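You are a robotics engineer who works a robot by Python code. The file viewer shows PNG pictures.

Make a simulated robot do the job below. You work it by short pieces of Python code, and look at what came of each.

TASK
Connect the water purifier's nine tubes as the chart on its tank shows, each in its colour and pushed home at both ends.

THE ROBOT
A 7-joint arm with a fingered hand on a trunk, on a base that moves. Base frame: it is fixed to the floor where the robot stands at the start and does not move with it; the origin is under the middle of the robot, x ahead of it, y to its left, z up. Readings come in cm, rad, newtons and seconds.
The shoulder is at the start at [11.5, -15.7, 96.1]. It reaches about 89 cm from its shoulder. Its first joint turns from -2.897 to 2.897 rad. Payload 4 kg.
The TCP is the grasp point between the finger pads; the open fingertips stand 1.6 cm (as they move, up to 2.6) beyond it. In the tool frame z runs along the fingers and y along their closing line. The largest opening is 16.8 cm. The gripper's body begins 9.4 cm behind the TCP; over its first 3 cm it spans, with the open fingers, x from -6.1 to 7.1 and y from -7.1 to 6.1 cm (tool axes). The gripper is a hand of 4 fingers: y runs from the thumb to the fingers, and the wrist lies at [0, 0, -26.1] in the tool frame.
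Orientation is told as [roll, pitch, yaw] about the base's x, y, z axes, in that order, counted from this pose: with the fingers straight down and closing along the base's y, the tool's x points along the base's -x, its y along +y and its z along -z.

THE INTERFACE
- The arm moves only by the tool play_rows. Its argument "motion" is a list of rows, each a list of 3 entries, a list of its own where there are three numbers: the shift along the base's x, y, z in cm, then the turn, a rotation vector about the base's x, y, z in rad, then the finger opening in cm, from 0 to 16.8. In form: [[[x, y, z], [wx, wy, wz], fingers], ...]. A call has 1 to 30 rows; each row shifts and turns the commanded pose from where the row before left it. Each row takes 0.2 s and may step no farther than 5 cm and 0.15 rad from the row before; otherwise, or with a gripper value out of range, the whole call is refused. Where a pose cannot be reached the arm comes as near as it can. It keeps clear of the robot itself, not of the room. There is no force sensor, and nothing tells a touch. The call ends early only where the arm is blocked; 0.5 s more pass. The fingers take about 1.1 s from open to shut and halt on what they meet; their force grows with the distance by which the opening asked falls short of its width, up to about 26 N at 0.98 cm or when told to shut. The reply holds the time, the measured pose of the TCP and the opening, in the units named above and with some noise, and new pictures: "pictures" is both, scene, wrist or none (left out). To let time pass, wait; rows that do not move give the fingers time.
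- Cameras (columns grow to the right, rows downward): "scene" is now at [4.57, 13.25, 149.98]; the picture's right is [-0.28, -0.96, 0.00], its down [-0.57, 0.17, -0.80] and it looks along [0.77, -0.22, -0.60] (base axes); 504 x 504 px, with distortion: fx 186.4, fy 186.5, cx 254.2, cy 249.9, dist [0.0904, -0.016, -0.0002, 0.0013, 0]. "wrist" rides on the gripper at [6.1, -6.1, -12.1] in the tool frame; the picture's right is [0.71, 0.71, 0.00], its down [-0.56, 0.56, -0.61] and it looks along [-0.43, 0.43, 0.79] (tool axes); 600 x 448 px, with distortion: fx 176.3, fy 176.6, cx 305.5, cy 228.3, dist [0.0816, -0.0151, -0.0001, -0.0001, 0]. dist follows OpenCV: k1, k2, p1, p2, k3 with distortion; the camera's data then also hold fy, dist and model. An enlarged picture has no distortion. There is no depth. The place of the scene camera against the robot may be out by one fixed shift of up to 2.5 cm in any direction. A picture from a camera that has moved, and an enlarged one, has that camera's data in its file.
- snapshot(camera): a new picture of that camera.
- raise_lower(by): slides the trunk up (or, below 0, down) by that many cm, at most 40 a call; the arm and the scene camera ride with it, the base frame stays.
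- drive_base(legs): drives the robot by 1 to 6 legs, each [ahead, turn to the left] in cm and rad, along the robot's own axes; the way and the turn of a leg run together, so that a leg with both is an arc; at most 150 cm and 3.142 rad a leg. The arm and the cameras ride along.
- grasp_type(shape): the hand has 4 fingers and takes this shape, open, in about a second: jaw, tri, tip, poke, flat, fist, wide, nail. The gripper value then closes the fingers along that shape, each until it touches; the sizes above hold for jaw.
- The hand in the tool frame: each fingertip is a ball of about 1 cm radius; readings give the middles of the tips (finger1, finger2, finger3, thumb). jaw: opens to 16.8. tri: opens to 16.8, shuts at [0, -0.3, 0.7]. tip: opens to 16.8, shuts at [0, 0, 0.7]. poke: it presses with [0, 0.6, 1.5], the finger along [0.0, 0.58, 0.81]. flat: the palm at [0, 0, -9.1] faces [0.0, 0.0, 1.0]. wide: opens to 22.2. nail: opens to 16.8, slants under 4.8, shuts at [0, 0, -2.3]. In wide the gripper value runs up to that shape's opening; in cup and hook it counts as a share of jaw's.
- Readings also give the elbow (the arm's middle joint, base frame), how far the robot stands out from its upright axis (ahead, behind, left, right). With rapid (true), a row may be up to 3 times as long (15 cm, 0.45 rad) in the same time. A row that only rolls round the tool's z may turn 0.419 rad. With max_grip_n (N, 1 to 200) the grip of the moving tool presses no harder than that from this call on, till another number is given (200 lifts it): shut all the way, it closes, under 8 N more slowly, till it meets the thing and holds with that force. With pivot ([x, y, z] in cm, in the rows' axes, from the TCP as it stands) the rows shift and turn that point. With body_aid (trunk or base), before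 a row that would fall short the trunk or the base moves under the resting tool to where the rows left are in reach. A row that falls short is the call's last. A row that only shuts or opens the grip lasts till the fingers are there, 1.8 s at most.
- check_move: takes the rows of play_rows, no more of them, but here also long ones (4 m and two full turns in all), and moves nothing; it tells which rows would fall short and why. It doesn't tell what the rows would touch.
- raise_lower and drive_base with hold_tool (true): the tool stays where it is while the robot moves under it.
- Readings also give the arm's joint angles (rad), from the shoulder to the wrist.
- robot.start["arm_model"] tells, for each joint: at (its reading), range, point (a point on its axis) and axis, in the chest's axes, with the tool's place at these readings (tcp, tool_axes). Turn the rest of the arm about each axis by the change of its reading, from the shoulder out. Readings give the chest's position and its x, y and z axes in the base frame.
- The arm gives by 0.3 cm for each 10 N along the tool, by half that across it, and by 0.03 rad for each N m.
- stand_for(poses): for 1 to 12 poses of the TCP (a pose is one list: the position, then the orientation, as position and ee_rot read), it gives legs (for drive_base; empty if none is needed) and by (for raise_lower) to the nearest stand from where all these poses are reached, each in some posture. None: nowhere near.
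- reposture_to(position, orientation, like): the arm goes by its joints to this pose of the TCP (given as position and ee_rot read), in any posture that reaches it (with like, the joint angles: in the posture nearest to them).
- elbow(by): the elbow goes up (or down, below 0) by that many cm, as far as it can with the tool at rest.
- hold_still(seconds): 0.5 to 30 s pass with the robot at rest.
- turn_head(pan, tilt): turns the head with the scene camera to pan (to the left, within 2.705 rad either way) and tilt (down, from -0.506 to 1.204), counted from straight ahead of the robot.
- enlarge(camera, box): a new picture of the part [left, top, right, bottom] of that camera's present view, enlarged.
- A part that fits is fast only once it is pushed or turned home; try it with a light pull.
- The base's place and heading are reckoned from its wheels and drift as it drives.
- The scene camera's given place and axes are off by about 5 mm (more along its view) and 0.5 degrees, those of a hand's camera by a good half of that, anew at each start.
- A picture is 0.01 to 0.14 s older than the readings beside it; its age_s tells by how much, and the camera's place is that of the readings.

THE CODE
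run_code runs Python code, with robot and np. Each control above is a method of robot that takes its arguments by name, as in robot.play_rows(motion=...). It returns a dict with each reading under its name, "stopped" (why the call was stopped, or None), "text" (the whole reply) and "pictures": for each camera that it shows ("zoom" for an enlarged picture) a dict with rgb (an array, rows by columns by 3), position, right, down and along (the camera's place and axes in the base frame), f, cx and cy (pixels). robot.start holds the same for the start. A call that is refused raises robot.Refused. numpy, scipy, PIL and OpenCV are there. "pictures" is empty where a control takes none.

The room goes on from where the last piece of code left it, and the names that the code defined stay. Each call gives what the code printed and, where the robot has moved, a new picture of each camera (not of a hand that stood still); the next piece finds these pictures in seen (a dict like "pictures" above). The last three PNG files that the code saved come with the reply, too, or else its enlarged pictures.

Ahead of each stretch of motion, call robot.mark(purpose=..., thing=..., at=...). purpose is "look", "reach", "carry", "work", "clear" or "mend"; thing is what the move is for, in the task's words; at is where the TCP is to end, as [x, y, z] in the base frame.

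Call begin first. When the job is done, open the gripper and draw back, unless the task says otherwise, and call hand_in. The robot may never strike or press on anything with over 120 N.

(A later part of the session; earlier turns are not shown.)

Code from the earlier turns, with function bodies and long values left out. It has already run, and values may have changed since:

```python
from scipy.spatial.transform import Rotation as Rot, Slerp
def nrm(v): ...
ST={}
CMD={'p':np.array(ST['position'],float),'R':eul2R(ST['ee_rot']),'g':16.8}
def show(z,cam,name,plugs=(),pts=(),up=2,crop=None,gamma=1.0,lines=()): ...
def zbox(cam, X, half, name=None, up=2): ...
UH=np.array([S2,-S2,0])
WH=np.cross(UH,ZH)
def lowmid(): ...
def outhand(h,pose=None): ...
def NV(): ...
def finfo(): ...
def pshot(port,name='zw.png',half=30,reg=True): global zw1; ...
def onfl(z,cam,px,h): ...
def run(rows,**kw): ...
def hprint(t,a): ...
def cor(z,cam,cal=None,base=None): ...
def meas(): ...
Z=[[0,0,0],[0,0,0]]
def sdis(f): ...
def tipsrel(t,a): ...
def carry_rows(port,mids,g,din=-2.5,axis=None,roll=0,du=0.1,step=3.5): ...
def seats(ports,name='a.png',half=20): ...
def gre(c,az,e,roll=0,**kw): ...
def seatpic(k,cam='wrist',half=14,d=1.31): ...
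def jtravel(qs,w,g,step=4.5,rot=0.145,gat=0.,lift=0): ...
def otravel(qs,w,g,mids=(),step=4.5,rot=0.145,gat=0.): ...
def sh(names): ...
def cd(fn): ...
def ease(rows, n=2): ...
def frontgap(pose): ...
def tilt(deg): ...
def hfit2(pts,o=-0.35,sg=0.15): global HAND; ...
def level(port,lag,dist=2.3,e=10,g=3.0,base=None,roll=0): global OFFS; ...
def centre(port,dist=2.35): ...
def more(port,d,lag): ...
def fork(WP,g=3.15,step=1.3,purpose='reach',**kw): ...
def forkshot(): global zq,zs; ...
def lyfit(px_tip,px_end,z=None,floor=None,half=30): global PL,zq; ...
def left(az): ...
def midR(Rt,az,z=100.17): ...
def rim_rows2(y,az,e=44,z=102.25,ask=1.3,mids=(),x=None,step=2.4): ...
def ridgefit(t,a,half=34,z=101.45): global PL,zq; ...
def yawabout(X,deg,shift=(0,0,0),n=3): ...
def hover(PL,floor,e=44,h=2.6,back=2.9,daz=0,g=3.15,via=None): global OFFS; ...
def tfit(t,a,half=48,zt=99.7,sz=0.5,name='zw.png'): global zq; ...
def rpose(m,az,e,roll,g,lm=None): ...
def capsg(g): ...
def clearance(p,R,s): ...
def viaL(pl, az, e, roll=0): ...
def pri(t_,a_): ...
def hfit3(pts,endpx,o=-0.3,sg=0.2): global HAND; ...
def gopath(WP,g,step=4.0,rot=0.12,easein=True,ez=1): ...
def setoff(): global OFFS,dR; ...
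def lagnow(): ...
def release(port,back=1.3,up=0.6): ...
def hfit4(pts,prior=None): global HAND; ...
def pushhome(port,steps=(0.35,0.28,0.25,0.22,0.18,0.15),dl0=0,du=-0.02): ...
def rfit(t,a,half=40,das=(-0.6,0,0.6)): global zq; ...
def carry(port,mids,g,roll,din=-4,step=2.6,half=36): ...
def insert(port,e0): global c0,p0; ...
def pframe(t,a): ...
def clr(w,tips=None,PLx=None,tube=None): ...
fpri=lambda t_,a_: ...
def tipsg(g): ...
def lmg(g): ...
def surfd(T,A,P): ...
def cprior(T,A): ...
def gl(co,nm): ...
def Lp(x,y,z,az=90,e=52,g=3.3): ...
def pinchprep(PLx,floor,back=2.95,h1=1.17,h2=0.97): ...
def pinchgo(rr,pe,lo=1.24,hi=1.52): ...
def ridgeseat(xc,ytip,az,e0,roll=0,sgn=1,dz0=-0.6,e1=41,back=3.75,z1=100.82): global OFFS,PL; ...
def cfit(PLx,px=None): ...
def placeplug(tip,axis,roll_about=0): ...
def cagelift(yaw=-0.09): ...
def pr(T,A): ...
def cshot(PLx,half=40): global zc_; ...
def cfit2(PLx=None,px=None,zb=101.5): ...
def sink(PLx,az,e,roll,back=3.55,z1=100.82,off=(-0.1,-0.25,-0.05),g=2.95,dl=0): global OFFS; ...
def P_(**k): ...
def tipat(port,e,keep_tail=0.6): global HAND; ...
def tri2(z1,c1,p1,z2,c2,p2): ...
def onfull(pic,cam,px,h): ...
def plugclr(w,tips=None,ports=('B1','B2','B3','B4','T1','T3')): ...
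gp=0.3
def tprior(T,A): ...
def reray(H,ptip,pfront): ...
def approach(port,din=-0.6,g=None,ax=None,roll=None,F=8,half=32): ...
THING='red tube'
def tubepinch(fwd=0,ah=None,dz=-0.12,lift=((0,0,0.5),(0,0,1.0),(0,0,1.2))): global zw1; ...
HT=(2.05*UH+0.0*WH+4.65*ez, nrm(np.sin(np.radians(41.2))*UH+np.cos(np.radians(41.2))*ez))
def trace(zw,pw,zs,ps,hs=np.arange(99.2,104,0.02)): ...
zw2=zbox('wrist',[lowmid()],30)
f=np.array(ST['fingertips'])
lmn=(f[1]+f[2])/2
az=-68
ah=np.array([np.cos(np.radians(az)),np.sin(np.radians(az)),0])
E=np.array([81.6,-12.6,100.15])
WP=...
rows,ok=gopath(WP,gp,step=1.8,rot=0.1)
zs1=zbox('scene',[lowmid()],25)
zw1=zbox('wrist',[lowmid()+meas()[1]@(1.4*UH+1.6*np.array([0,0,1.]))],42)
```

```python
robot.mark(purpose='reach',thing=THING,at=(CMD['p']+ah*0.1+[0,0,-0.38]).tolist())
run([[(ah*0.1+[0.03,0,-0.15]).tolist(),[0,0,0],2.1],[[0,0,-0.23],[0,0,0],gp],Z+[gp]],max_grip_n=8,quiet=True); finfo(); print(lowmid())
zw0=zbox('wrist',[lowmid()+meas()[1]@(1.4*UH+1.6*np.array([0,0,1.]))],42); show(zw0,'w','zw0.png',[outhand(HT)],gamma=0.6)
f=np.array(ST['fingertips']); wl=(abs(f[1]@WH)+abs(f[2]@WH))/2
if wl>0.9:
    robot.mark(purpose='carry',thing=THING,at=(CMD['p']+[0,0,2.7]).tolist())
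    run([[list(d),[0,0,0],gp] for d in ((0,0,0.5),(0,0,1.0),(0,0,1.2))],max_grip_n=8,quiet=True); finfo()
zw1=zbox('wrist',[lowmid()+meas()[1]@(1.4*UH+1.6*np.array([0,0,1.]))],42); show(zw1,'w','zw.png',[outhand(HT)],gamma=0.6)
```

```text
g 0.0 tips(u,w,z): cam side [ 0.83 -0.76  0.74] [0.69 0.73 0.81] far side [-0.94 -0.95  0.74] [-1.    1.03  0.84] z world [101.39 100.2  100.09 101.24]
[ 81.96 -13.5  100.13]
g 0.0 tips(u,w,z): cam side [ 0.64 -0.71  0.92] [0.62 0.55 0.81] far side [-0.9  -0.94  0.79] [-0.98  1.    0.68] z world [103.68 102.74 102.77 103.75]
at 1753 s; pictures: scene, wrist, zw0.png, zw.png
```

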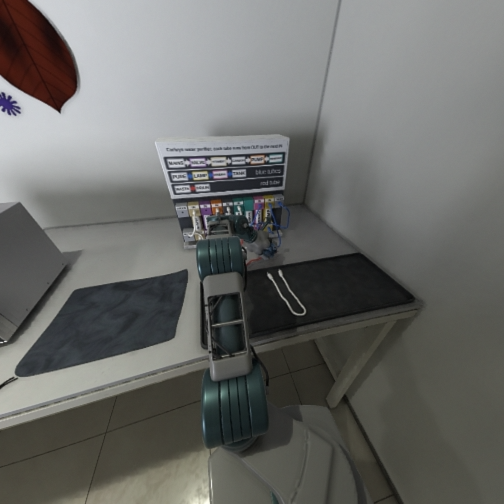

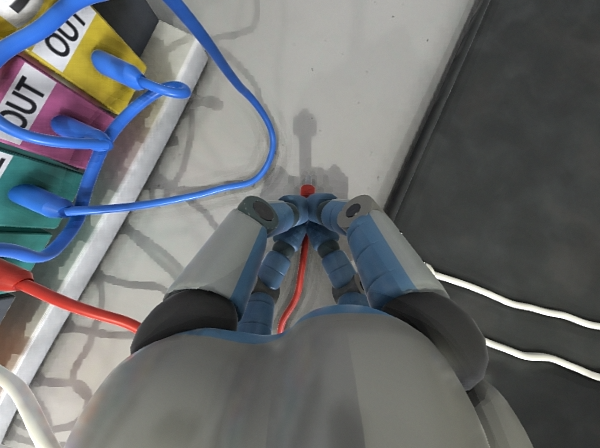

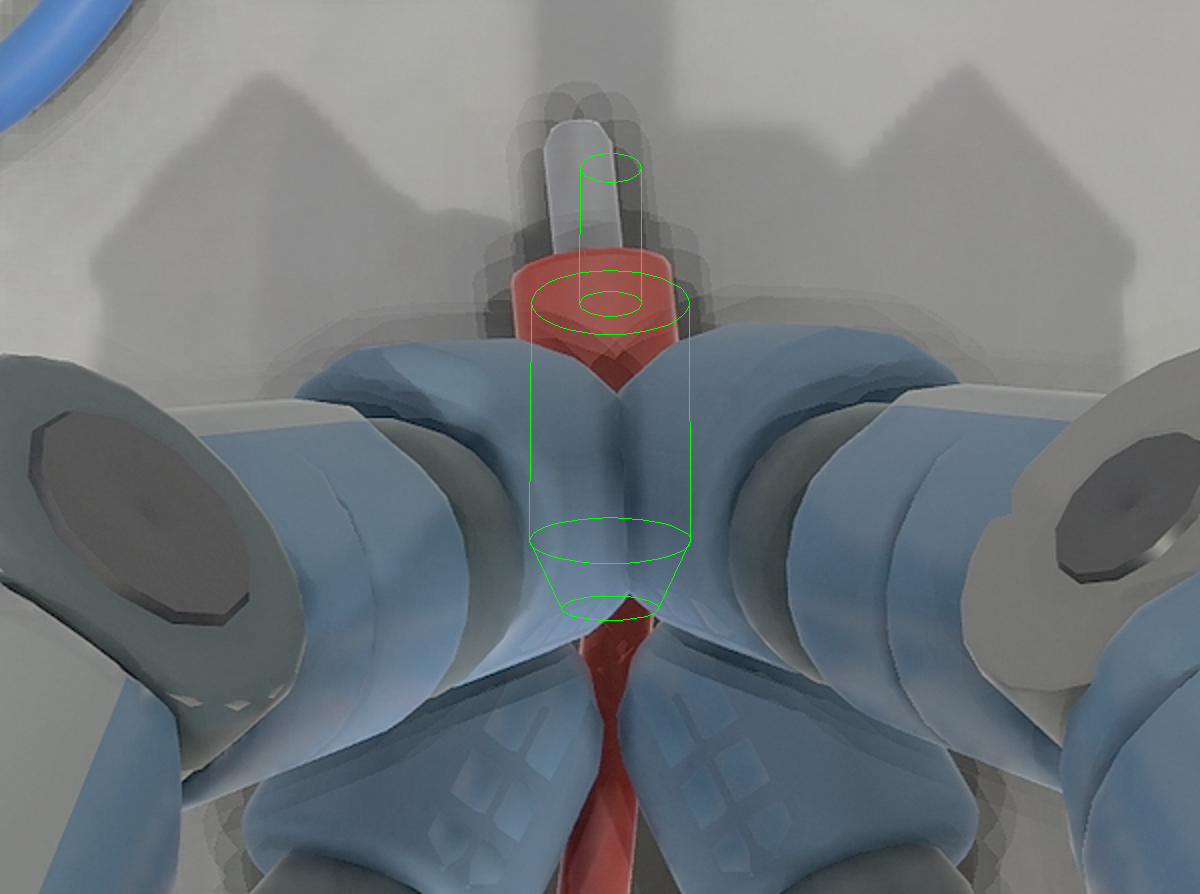

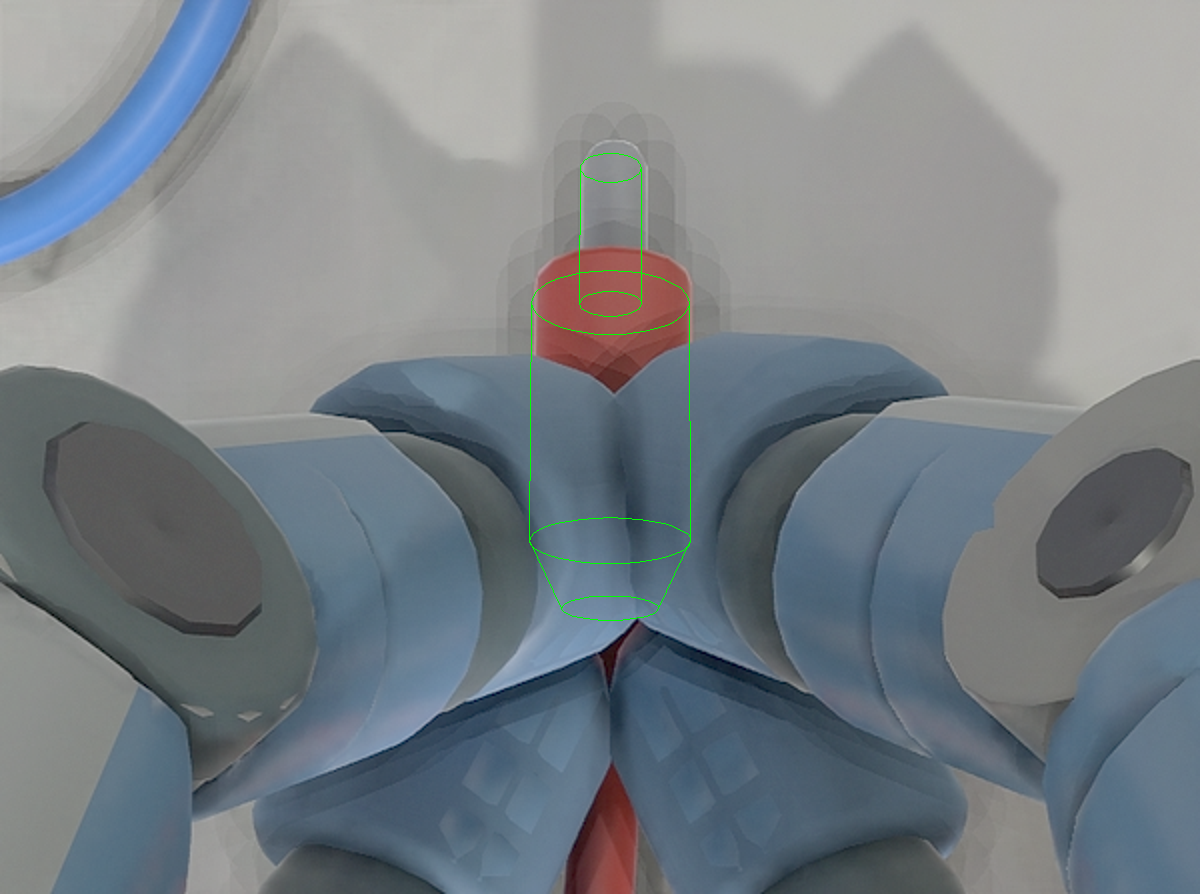

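```python
port='T0'
T,F,Hh=reray(HT,(614,152),(612,282)); a=nrm(0.5*nrm(F-Hh)+0.5*nrm(T-F)); HAND=hprint(F+1.31*a,a)
def jump(w,extra=()):
    return [[(w[0]-CMD['p']).tolist(),Rot.from_matrix(w[1]@CMD['R'].T).as_rotvec().tolist(),gp]]+list(extra)
mids=[((76.5,-16,108.0),-62,47),((72.5,-15,114.0),-55,44),((72.5,-7,121.0),-38,42),((77,5,124.0),-18,42),((84,16,123.0),-4,42)]
for ro,ti in [(0,1.5),(10,1.5),(16,2),(22,3),(-10,1.5)]:
    rows,ok,w=carry_rows(port,mids,gp,din=-4,axis=tilt(ti),roll=ro)
    c=robot.check_move(motion=jump(w,[[(NV()*2).tolist(),[0,0,0],gp]]*3))
    print(ro,ti,ok,w[0],c['text'].split('\n')[0][:200])
```

```text
back 5.09 left 0.01 up 0.28 tip uwz [ 2.23 -0.03  4.73] theta 41.6 lat -0.5
18 rows: every row is in reach
0 1.5 True [ 91.22  21.96 120.59] every row is in reach
18 rows: every row is in reach
10 1.5 True [ 91.21  21.7  120.56] every row is in reach
18 rows: every row is in reach
16 2 True [ 91.2   21.55 120.48] every row is in reach
18 rows: every row is in reach
22 3 True [ 91.18  21.41 120.34] every row is in reach
18 rows: every row is in reach
-10 1.5 True [ 91.23  22.21 120.57] would fall short: row 4 (row 4: the arm can't take that pose from this posture; short by 1.0 cm and 0.0 rad; no clear posture reaches the last pose from here; it does with the base 10.0 cm ahead and 0
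at 1755 s; pictures: scene, wrist
```

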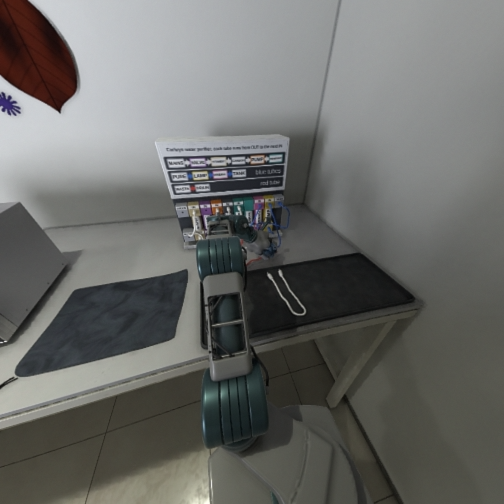

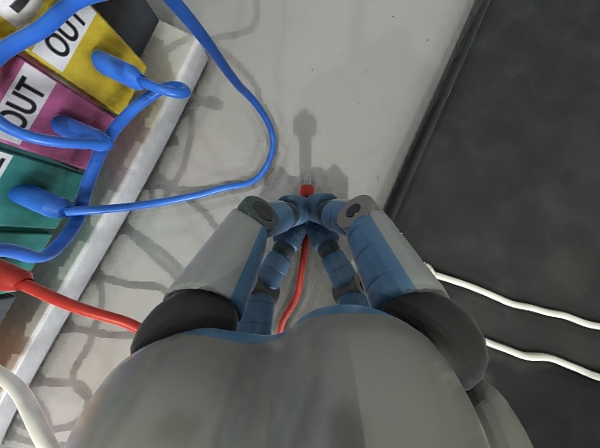

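```python
ROLL=14
rows,ok,w=carry_rows(port,mids,gp,din=-4,axis=tilt(2),roll=ROLL,step=2.6)
pos=CMD['p']+np.cumsum([r_[0] for r_ in rows],0); k=int(np.argmin(np.linalg.norm(pos-[73,-4,122],axis=1)))+1; print(len(rows),k,pos[k-1])
rowsA,rowsB=rows[:k],rows[k:]
if ok:
    robot.mark(purpose='carry',thing=THING,at=w[0].tolist())
    run(ease(rowsA,1),max_grip_n=8); finfo()
zw1=zbox('wrist',[lowmid()+meas()[1]@(1.4*UH+1.6*np.array([0,0,1.]))],42); show(zw1,'w','zw.png',[outhand(HAND)],gamma=0.6)
zs1=zbox('scene',[np.array([85,0,110.])],65); show(zs1,'s','zs.png',gamma=0.7)
```

```text
24 rows: every row is in reach
24 11 [ 73.12  -4.73 122.01]
t 1758.3 stop None cmd [ 73.12  -4.73 122.01] read-cmd [0.02 0.02 0.1 ] g 0.0 q [-1.03  1.22 -0.08  1.69  0.41  0.69  2.37]
   err [ 0.15 -0.03 -0.04] [-0.01 -0.    0.  ]
g 0.0 tips(u,w,z): cam side [ 0.64 -0.71  0.92] [0.62 0.55 0.81] far side [-0.9  -0.94  0.79] [-0.98  1.    0.68] z world [121.82 120.76 120.77 121.88]
at 1759 s; pictures: scene, wrist, zw.png, zs.png
```

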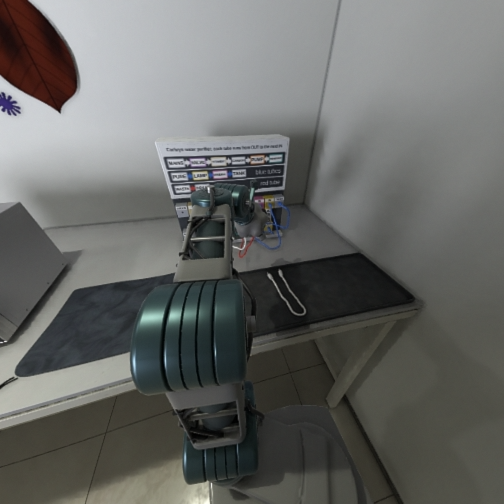

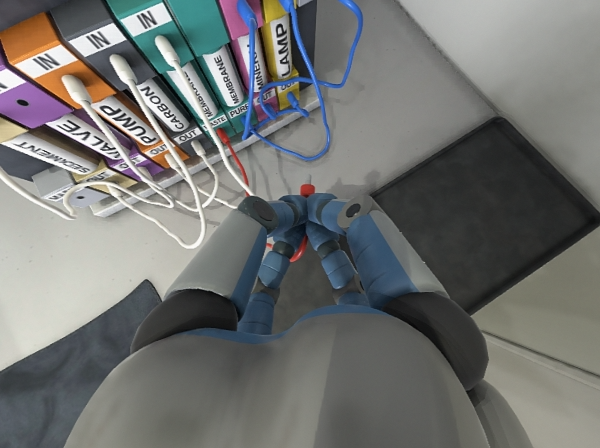

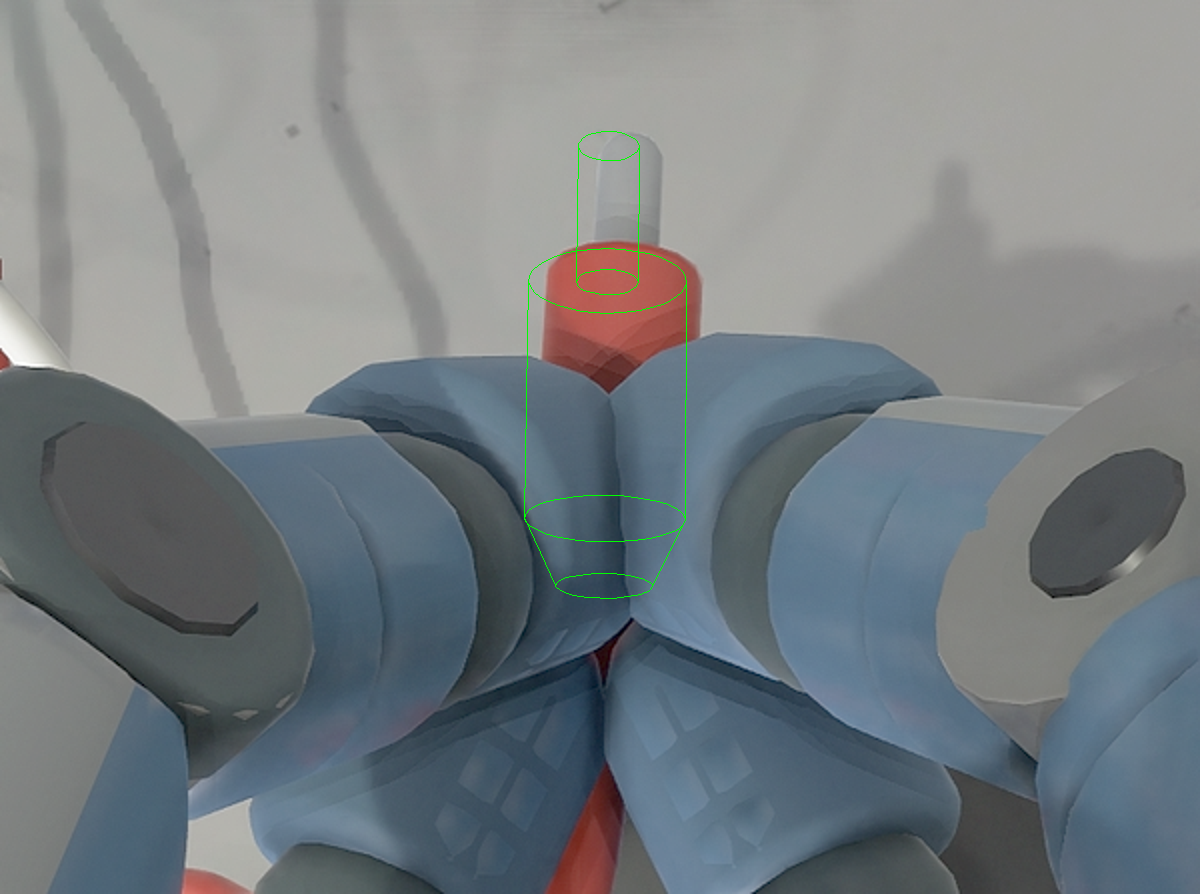

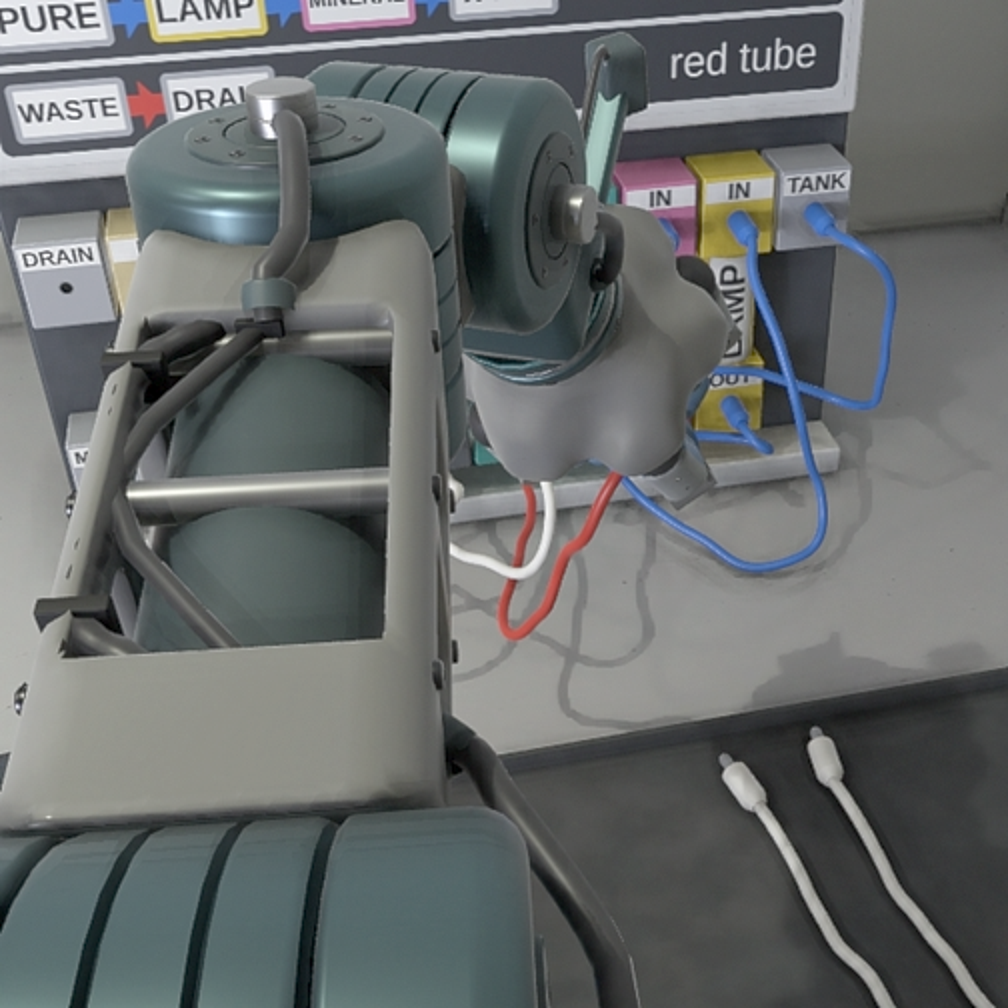

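```python
zw2=zbox('wrist',[np.array([80,-3,106.])],75); show(zw2,'w','zw.png',gamma=0.7)
for h in (103,105,107,109,111):
    print(h,onfl(zs1,'s',[(515,636),(520,574),(505,600),(530,490),(565,555),(612,480)],h).round(1).tolist())
```

```text
103 [[82.2, 0.2, 103.0], [87.9, -1.4, 103.0], [85.6, 0.0, 103.0], [96.8, -4.0, 103.0], [89.1, -4.5, 103.0], [96.5, -9.5, 103.0]]
105 [[79.7, 0.6, 105.0], [85.2, -0.9, 105.0], [83.0, 0.5, 105.0], [93.8, -3.4, 105.0], [86.4, -3.8, 105.0], [93.5, -8.7, 105.0]]
107 [[77.3, 1.1, 107.0], [82.6, -0.4, 107.0], [80.5, 0.9, 107.0], [90.8, -2.8, 107.0], [83.6, -3.2, 107.0], [90.5, -7.9, 107.0]]
109 [[74.8, 1.5, 109.0], [79.9, 0.1, 109.0], [77.9, 1.4, 109.0], [87.8, -2.2, 109.0], [80.9, -2.6, 109.0], [87.5, -7.1, 109.0]]
111 [[72.3, 2.0, 111.0], [77.2, 0.6, 111.0], [75.3, 1.8, 111.0], [84.7, -1.6, 111.0], [78.2, -2.0, 111.0], [84.5, -6.3, 111.0]]
at 1759 s; pictures: zw.png
```

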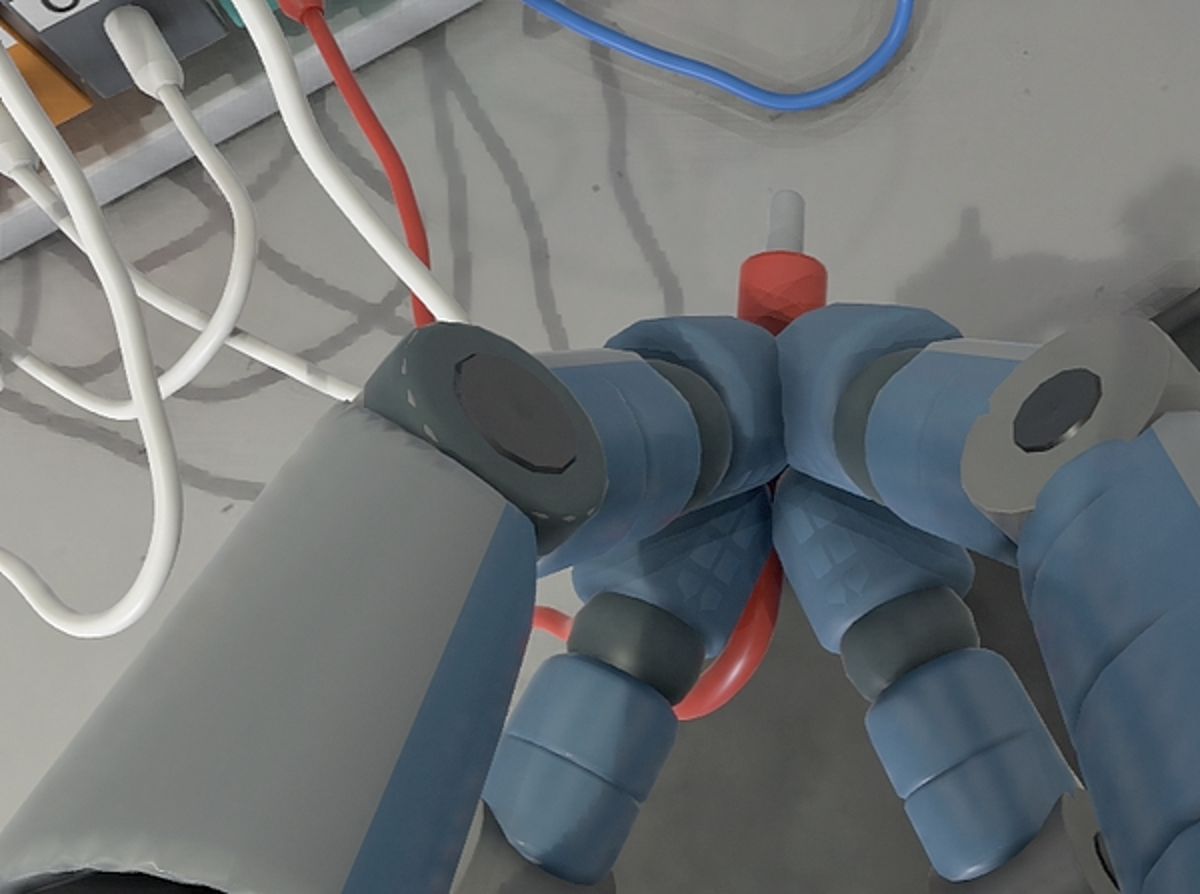

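```python
WP=[((72,-12,122.0),-34,42),((71.3,-16,125.0),-32,42),((71.5,-14,129.5),-28,42),((72.3,-9,131.3),-24,42)]
rows,ok=gopath(WP,gp,step=2.6,rot=0.1)
if ok:
    robot.mark(purpose='carry',thing=THING,at=w[0].tolist())
    run(rows,max_grip_n=8); finfo()
zw2=zbox('wrist',[np.array([84,-3,108.])],90); show(zw2,'w','zw.png',gamma=0.7)
zs1=zbox('scene',[np.array([85,0,110.])],65); show(zs1,'s','zs.png',gamma=0.7)
```

```text
12 rows: every row is in reach
t 1762.3 stop None cmd [ 72.3  -9.  131.3] read-cmd [ 0.08  0.07 -0.02] g 0.0 q [-0.79  1.36 -0.13  1.41 -0.2   1.02  2.43]
   err [ 0.22  0.09 -0.02] [-0.01 -0.   -0.  ]
g 0.0 tips(u,w,z): cam side [ 0.64 -0.71  0.92] [0.62 0.55 0.81] far side [-0.9  -0.94  0.79] [-0.9   0.98  0.83] z world [131.16 130.1  130.06 131.21]
at 1762 s; pictures: scene, wrist, zw.png, zs.png
```

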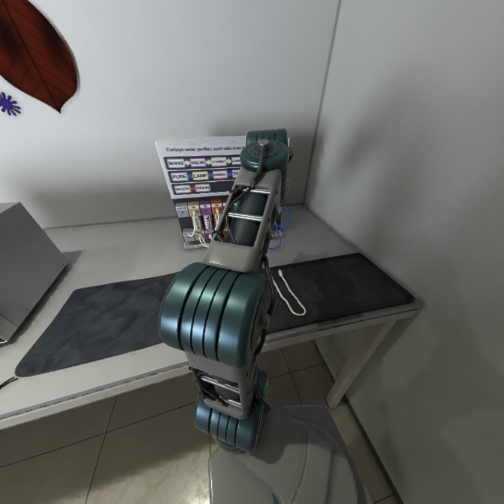

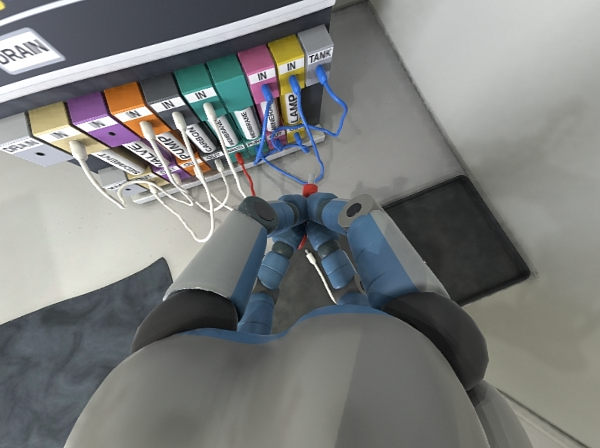

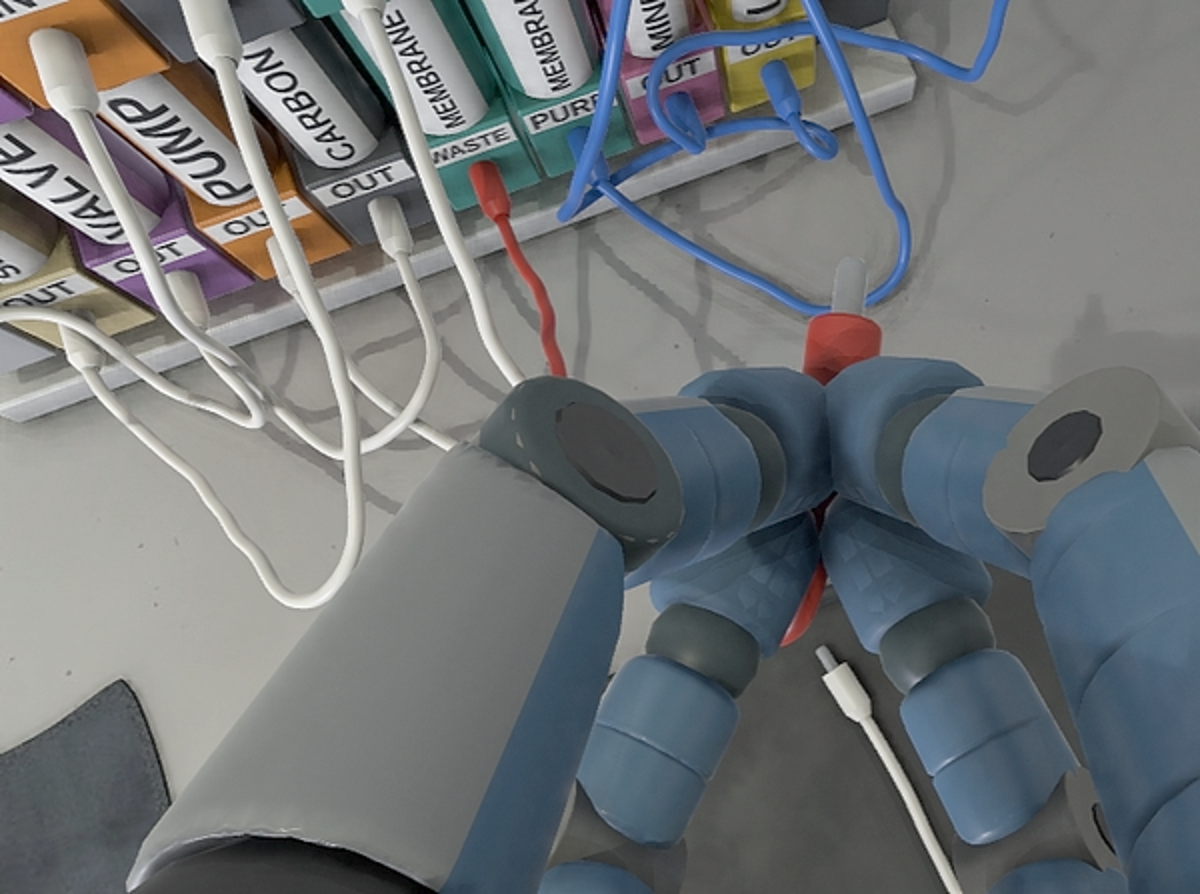

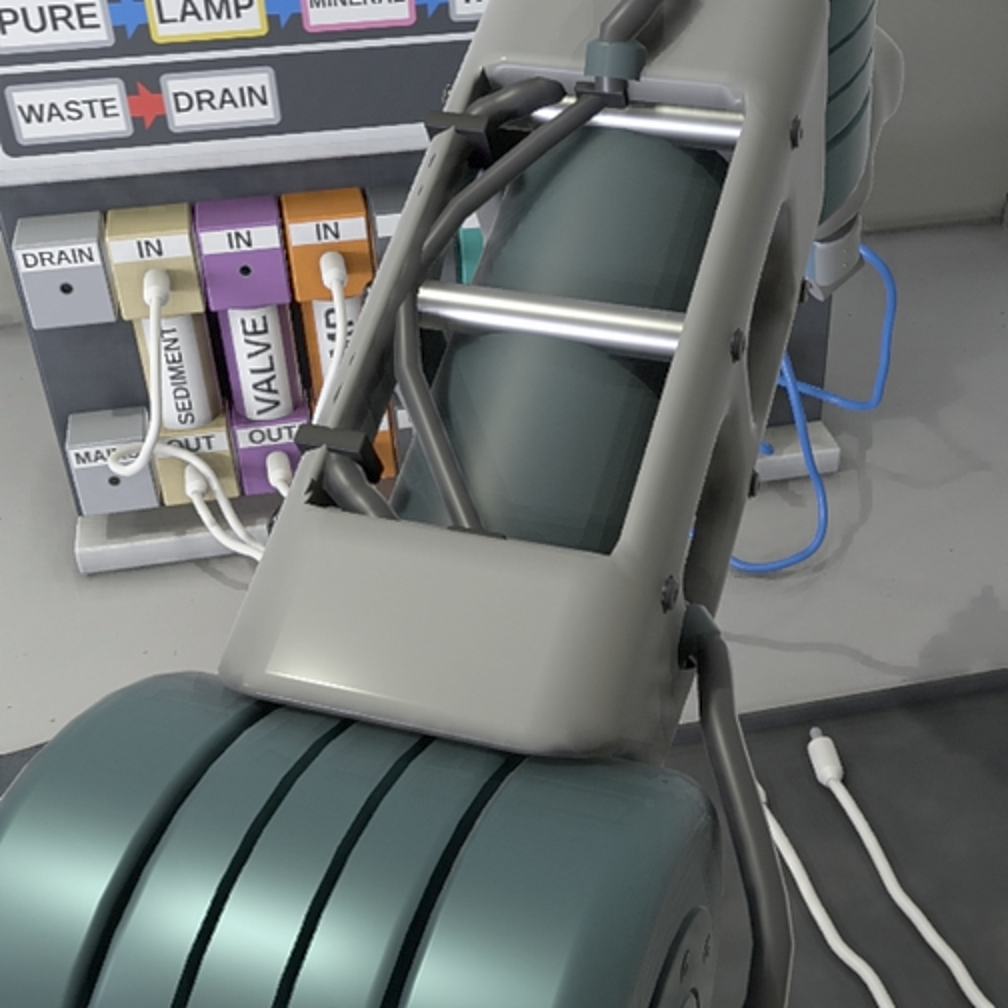

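```python
mids=[((73,-1,132.0),-18,42),((75.5,8,130.5),-11,42),((80.5,16,127.0),-5,42),((86.5,20.3,123.0),-1,42)]
rows,ok,w=carry_rows(port,mids,gp,din=-4,axis=tilt(2),roll=ROLL,step=2.6)
pos=CMD['p']+np.cumsum([r_[0] for r_ in rows],0); k=int(np.argmin(np.linalg.norm(pos-[84,19,124.5],axis=1)))+1; print(len(rows),k,pos[k-1])
rowsA,rowsB=rows[:k],rows[k:]
if ok:
    robot.mark(purpose='carry',thing=THING,at=w[0].tolist())
    run(ease(rowsA,1),max_grip_n=8); finfo()
zw1=zbox('wrist',[lowmid()+meas()[1]@(1.4*UH+1.6*np.array([0,0,1.]))],42); show(zw1,'w','zw.png',[outhand(HAND)],gamma=0.6)
zs1=zbox('scene',[np.array([90,6,112.])],55); show(zs1,'s','zs.png',gamma=0.7)
```

```text
17 rows: every row is in reach
17 13 [ 83.22  18.45 125.09]
t 1766.0 stop None cmd [ 83.22  18.45 125.09] read-cmd [ 0.13 -0.16  0.06] g 0.0 q [-1.13  0.98  0.24  1.2   0.26  0.86  2.3 ]
   err [ 0.08  0.02 -0.12] [-0.  0. -0.]
g 0.0 tips(u,w,z): cam side [ 0.64 -0.71  0.92] [0.62 0.55 0.81] far side [-0.83 -0.79  0.73] [-1.07  1.01  0.69] z world [124.84 123.86 123.71 124.89]
at 1766 s; pictures: scene, wrist, zw.png, zs.png
```

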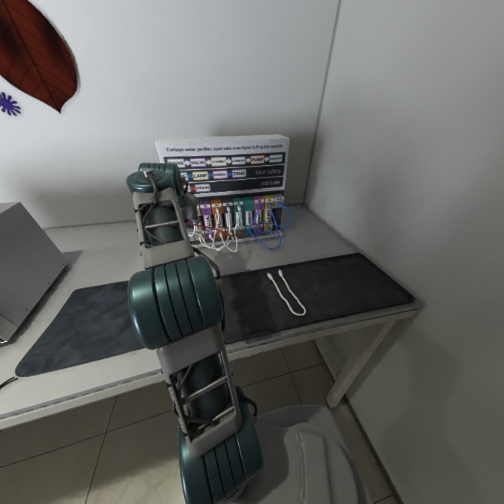

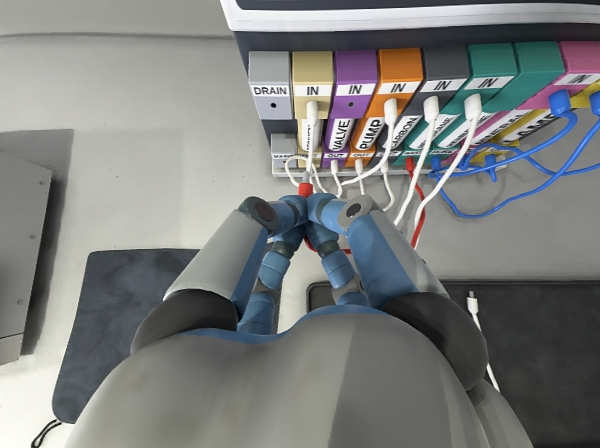

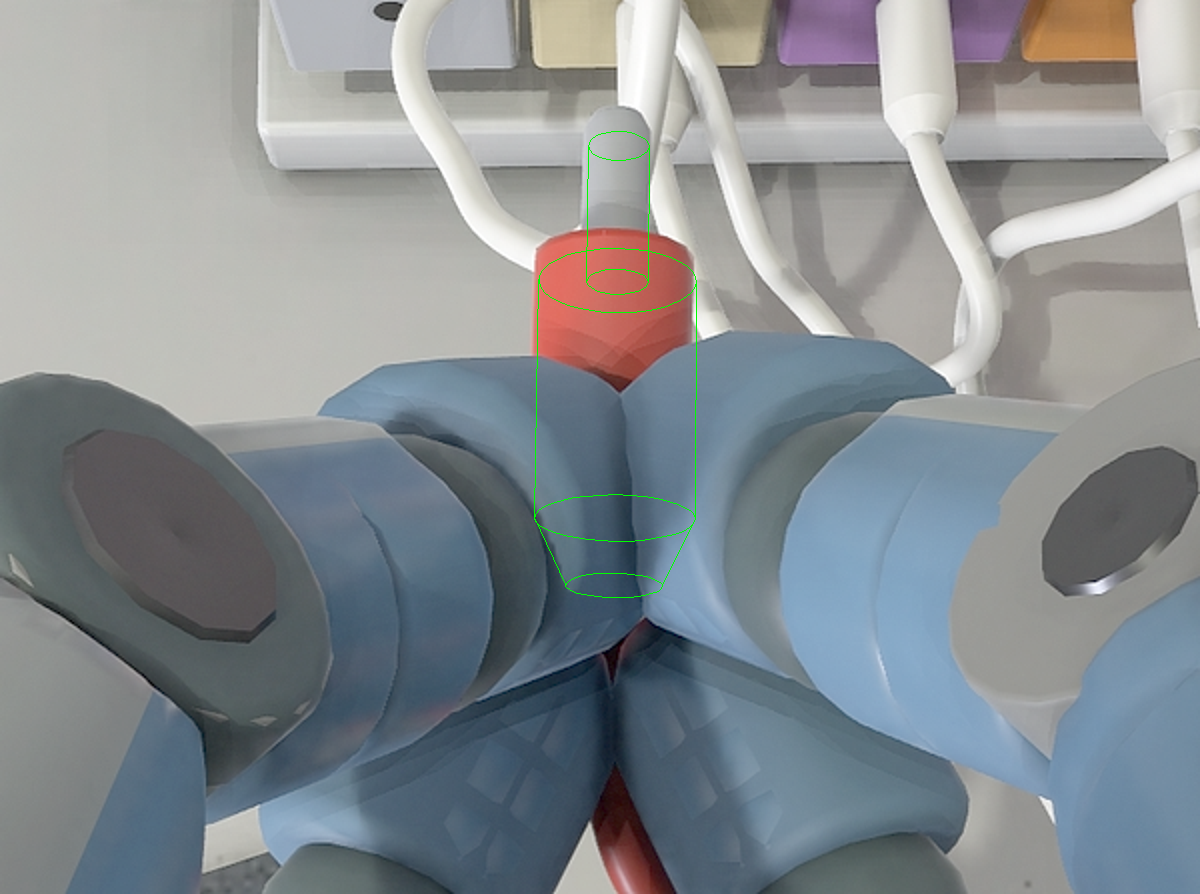

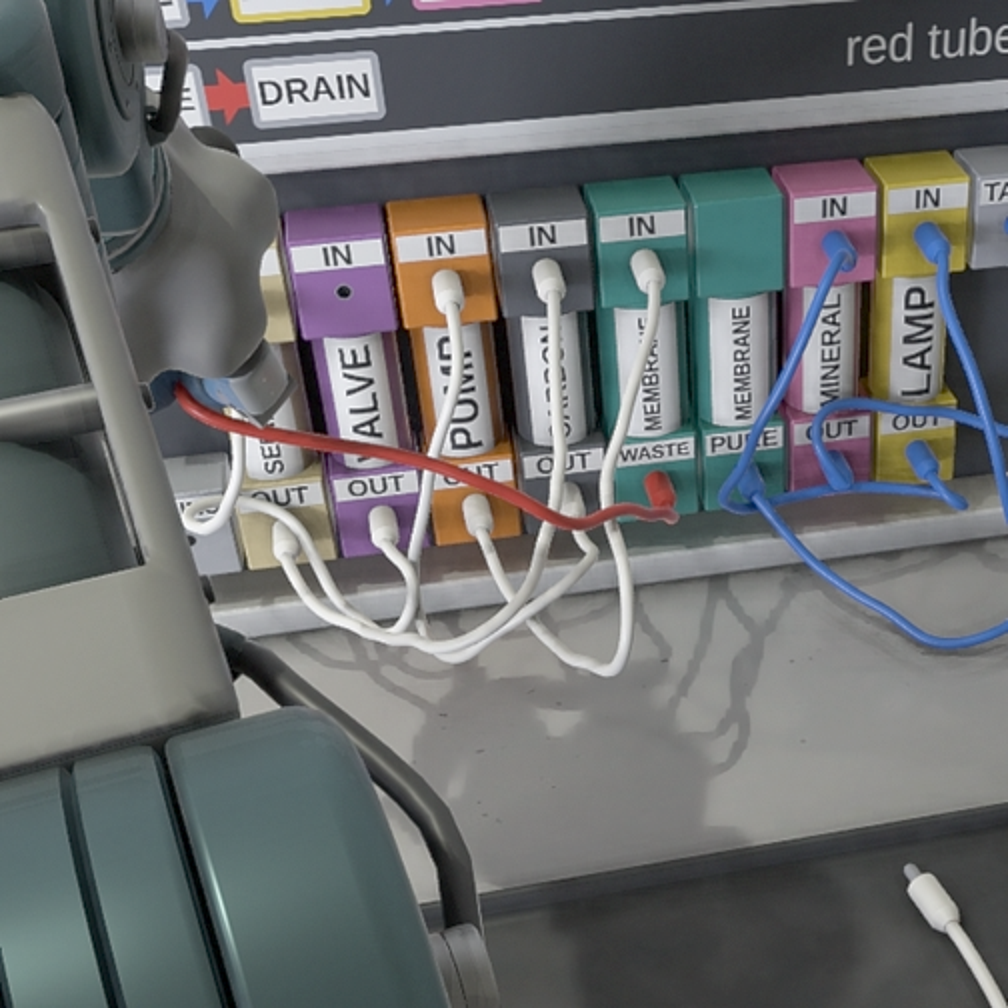

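```python
robot.mark(purpose='carry',thing=THING,at=w[0].tolist())
run(ease(rowsB,1),max_grip_n=8); finfo()
e=pshot(port,half=45)
zs1=zbox('scene',[np.array([90,10,112.])],45); show(zs1,'s','zs.png',gamma=0.7)
```

```text
t 1767.6 stop None cmd [ 91.2  21.6 120.5] read-cmd [0.07 0.01 0.05] g 0.0 q [-0.99  0.92  0.4   1.18 -0.1   0.65  2.67]
   err [ 0.19 -0.06 -0.1 ] [-0. -0.  0.]
g 0.0 tips(u,w,z): cam side [ 0.64 -0.71  0.92] [0.62 0.55 0.81] far side [-0.83 -0.79  0.73] [-1.07  1.01  0.69] z world [120.13 119.12 119.42 120.5 ]
reg ['T0', 'T2'] [-0.02  0.15  0.09] sd [0.04 0.01 0.04] rms 0.76
tip-port [-3.83  0.1   0.09]
at 1768 s; pictures: scene, wrist, zw.png, zs.png
```

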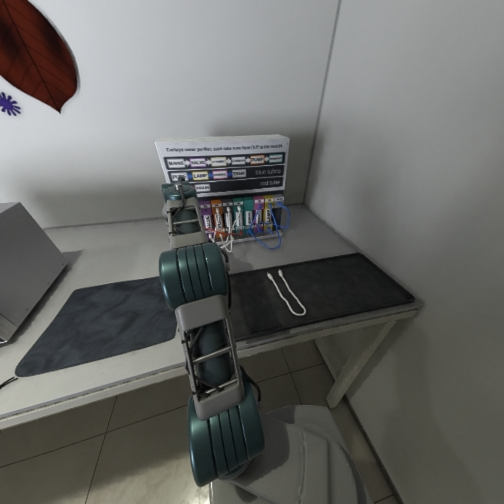

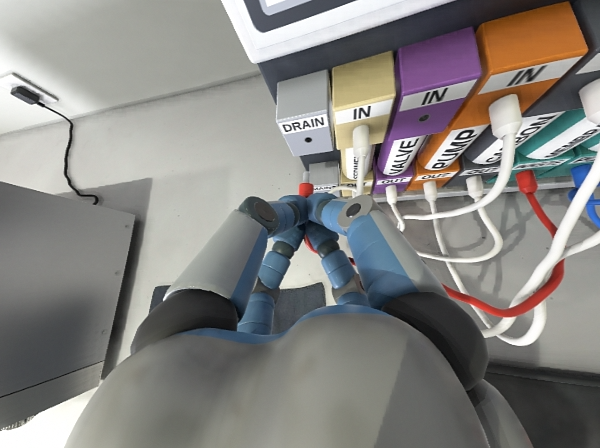

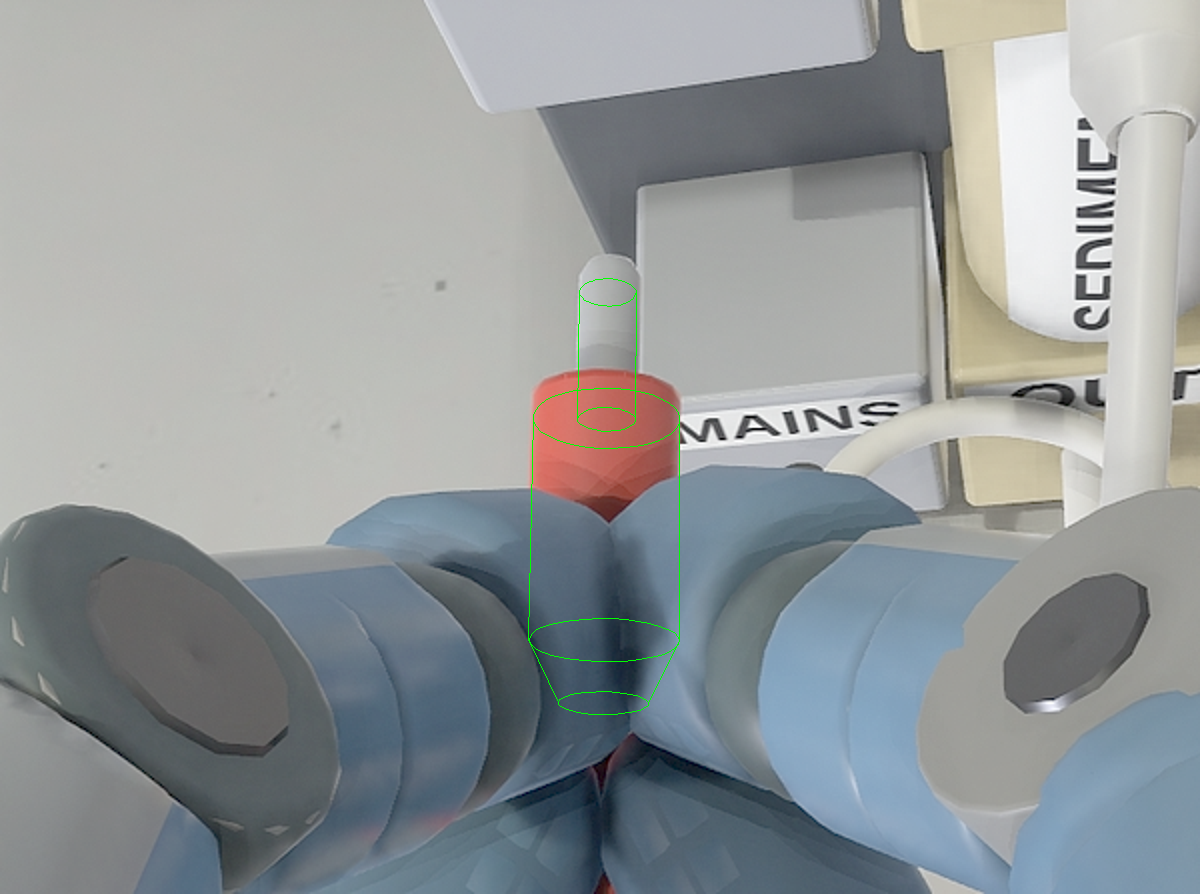

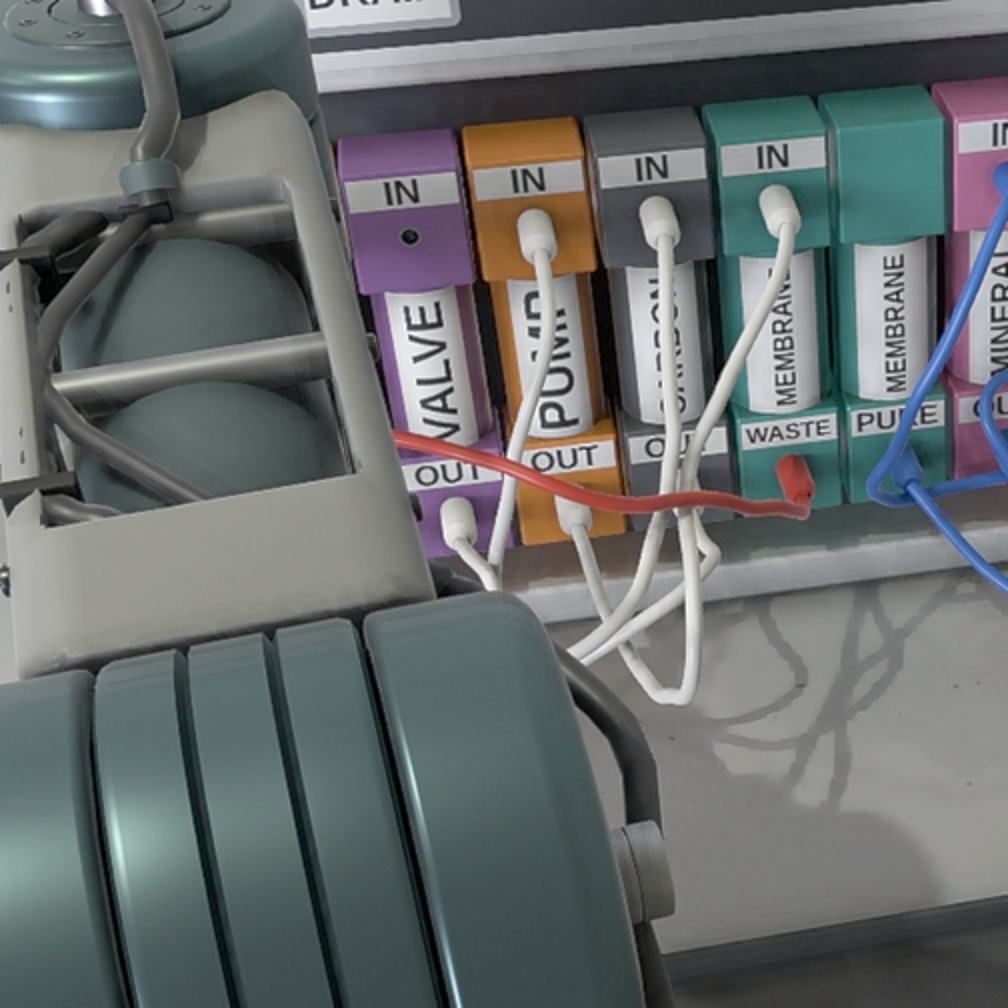

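```python
T,F,Hh=reray(HAND,(610,269),(606,399)); o=np.array(cor(zw1,'w')['position'])
T=T+nrm(o-T)*0.12; F=F+nrm(o-F)*0.09
a=nrm(0.5*nrm(F-Hh)+0.5*nrm(T-F)); HAND=hprint(F+1.31*a,a)
setoff(); e=approach(port,-0.7,ax=tilt(2))
```

```text
back 5.25 left -0.02 up 0.29 tip uwz [ 2.48 -0.03  4.69] theta 44.0 lat -1.0
10 rows: every row is in reach
t 1769.2 stop None cmd [ 94.25  21.34 120.43] read-cmd [ 0.1  -0.11 -0.06] g 0.0 q [-0.84  0.78  0.51  1.   -0.15  0.76  2.72]
   err [ 0.1   0.03 -0.02] [ 0. -0. -0.]
g 0.0 tips(u,w,z): cam side [ 0.64 -0.71  0.92] [0.62 0.55 0.81] far side [-0.83 -0.79  0.73] [-1.07  1.01  0.69] z world [120.09 119.13 119.46 120.48]
reg ['T0', 'T2'] [ 0. -0.  0.] sd [0.02 0.01 0.04] rms 0.02
tip-port [-0.76 -0.08  0.03]
at 1769 s; pictures: scene, wrist, zw.png
```

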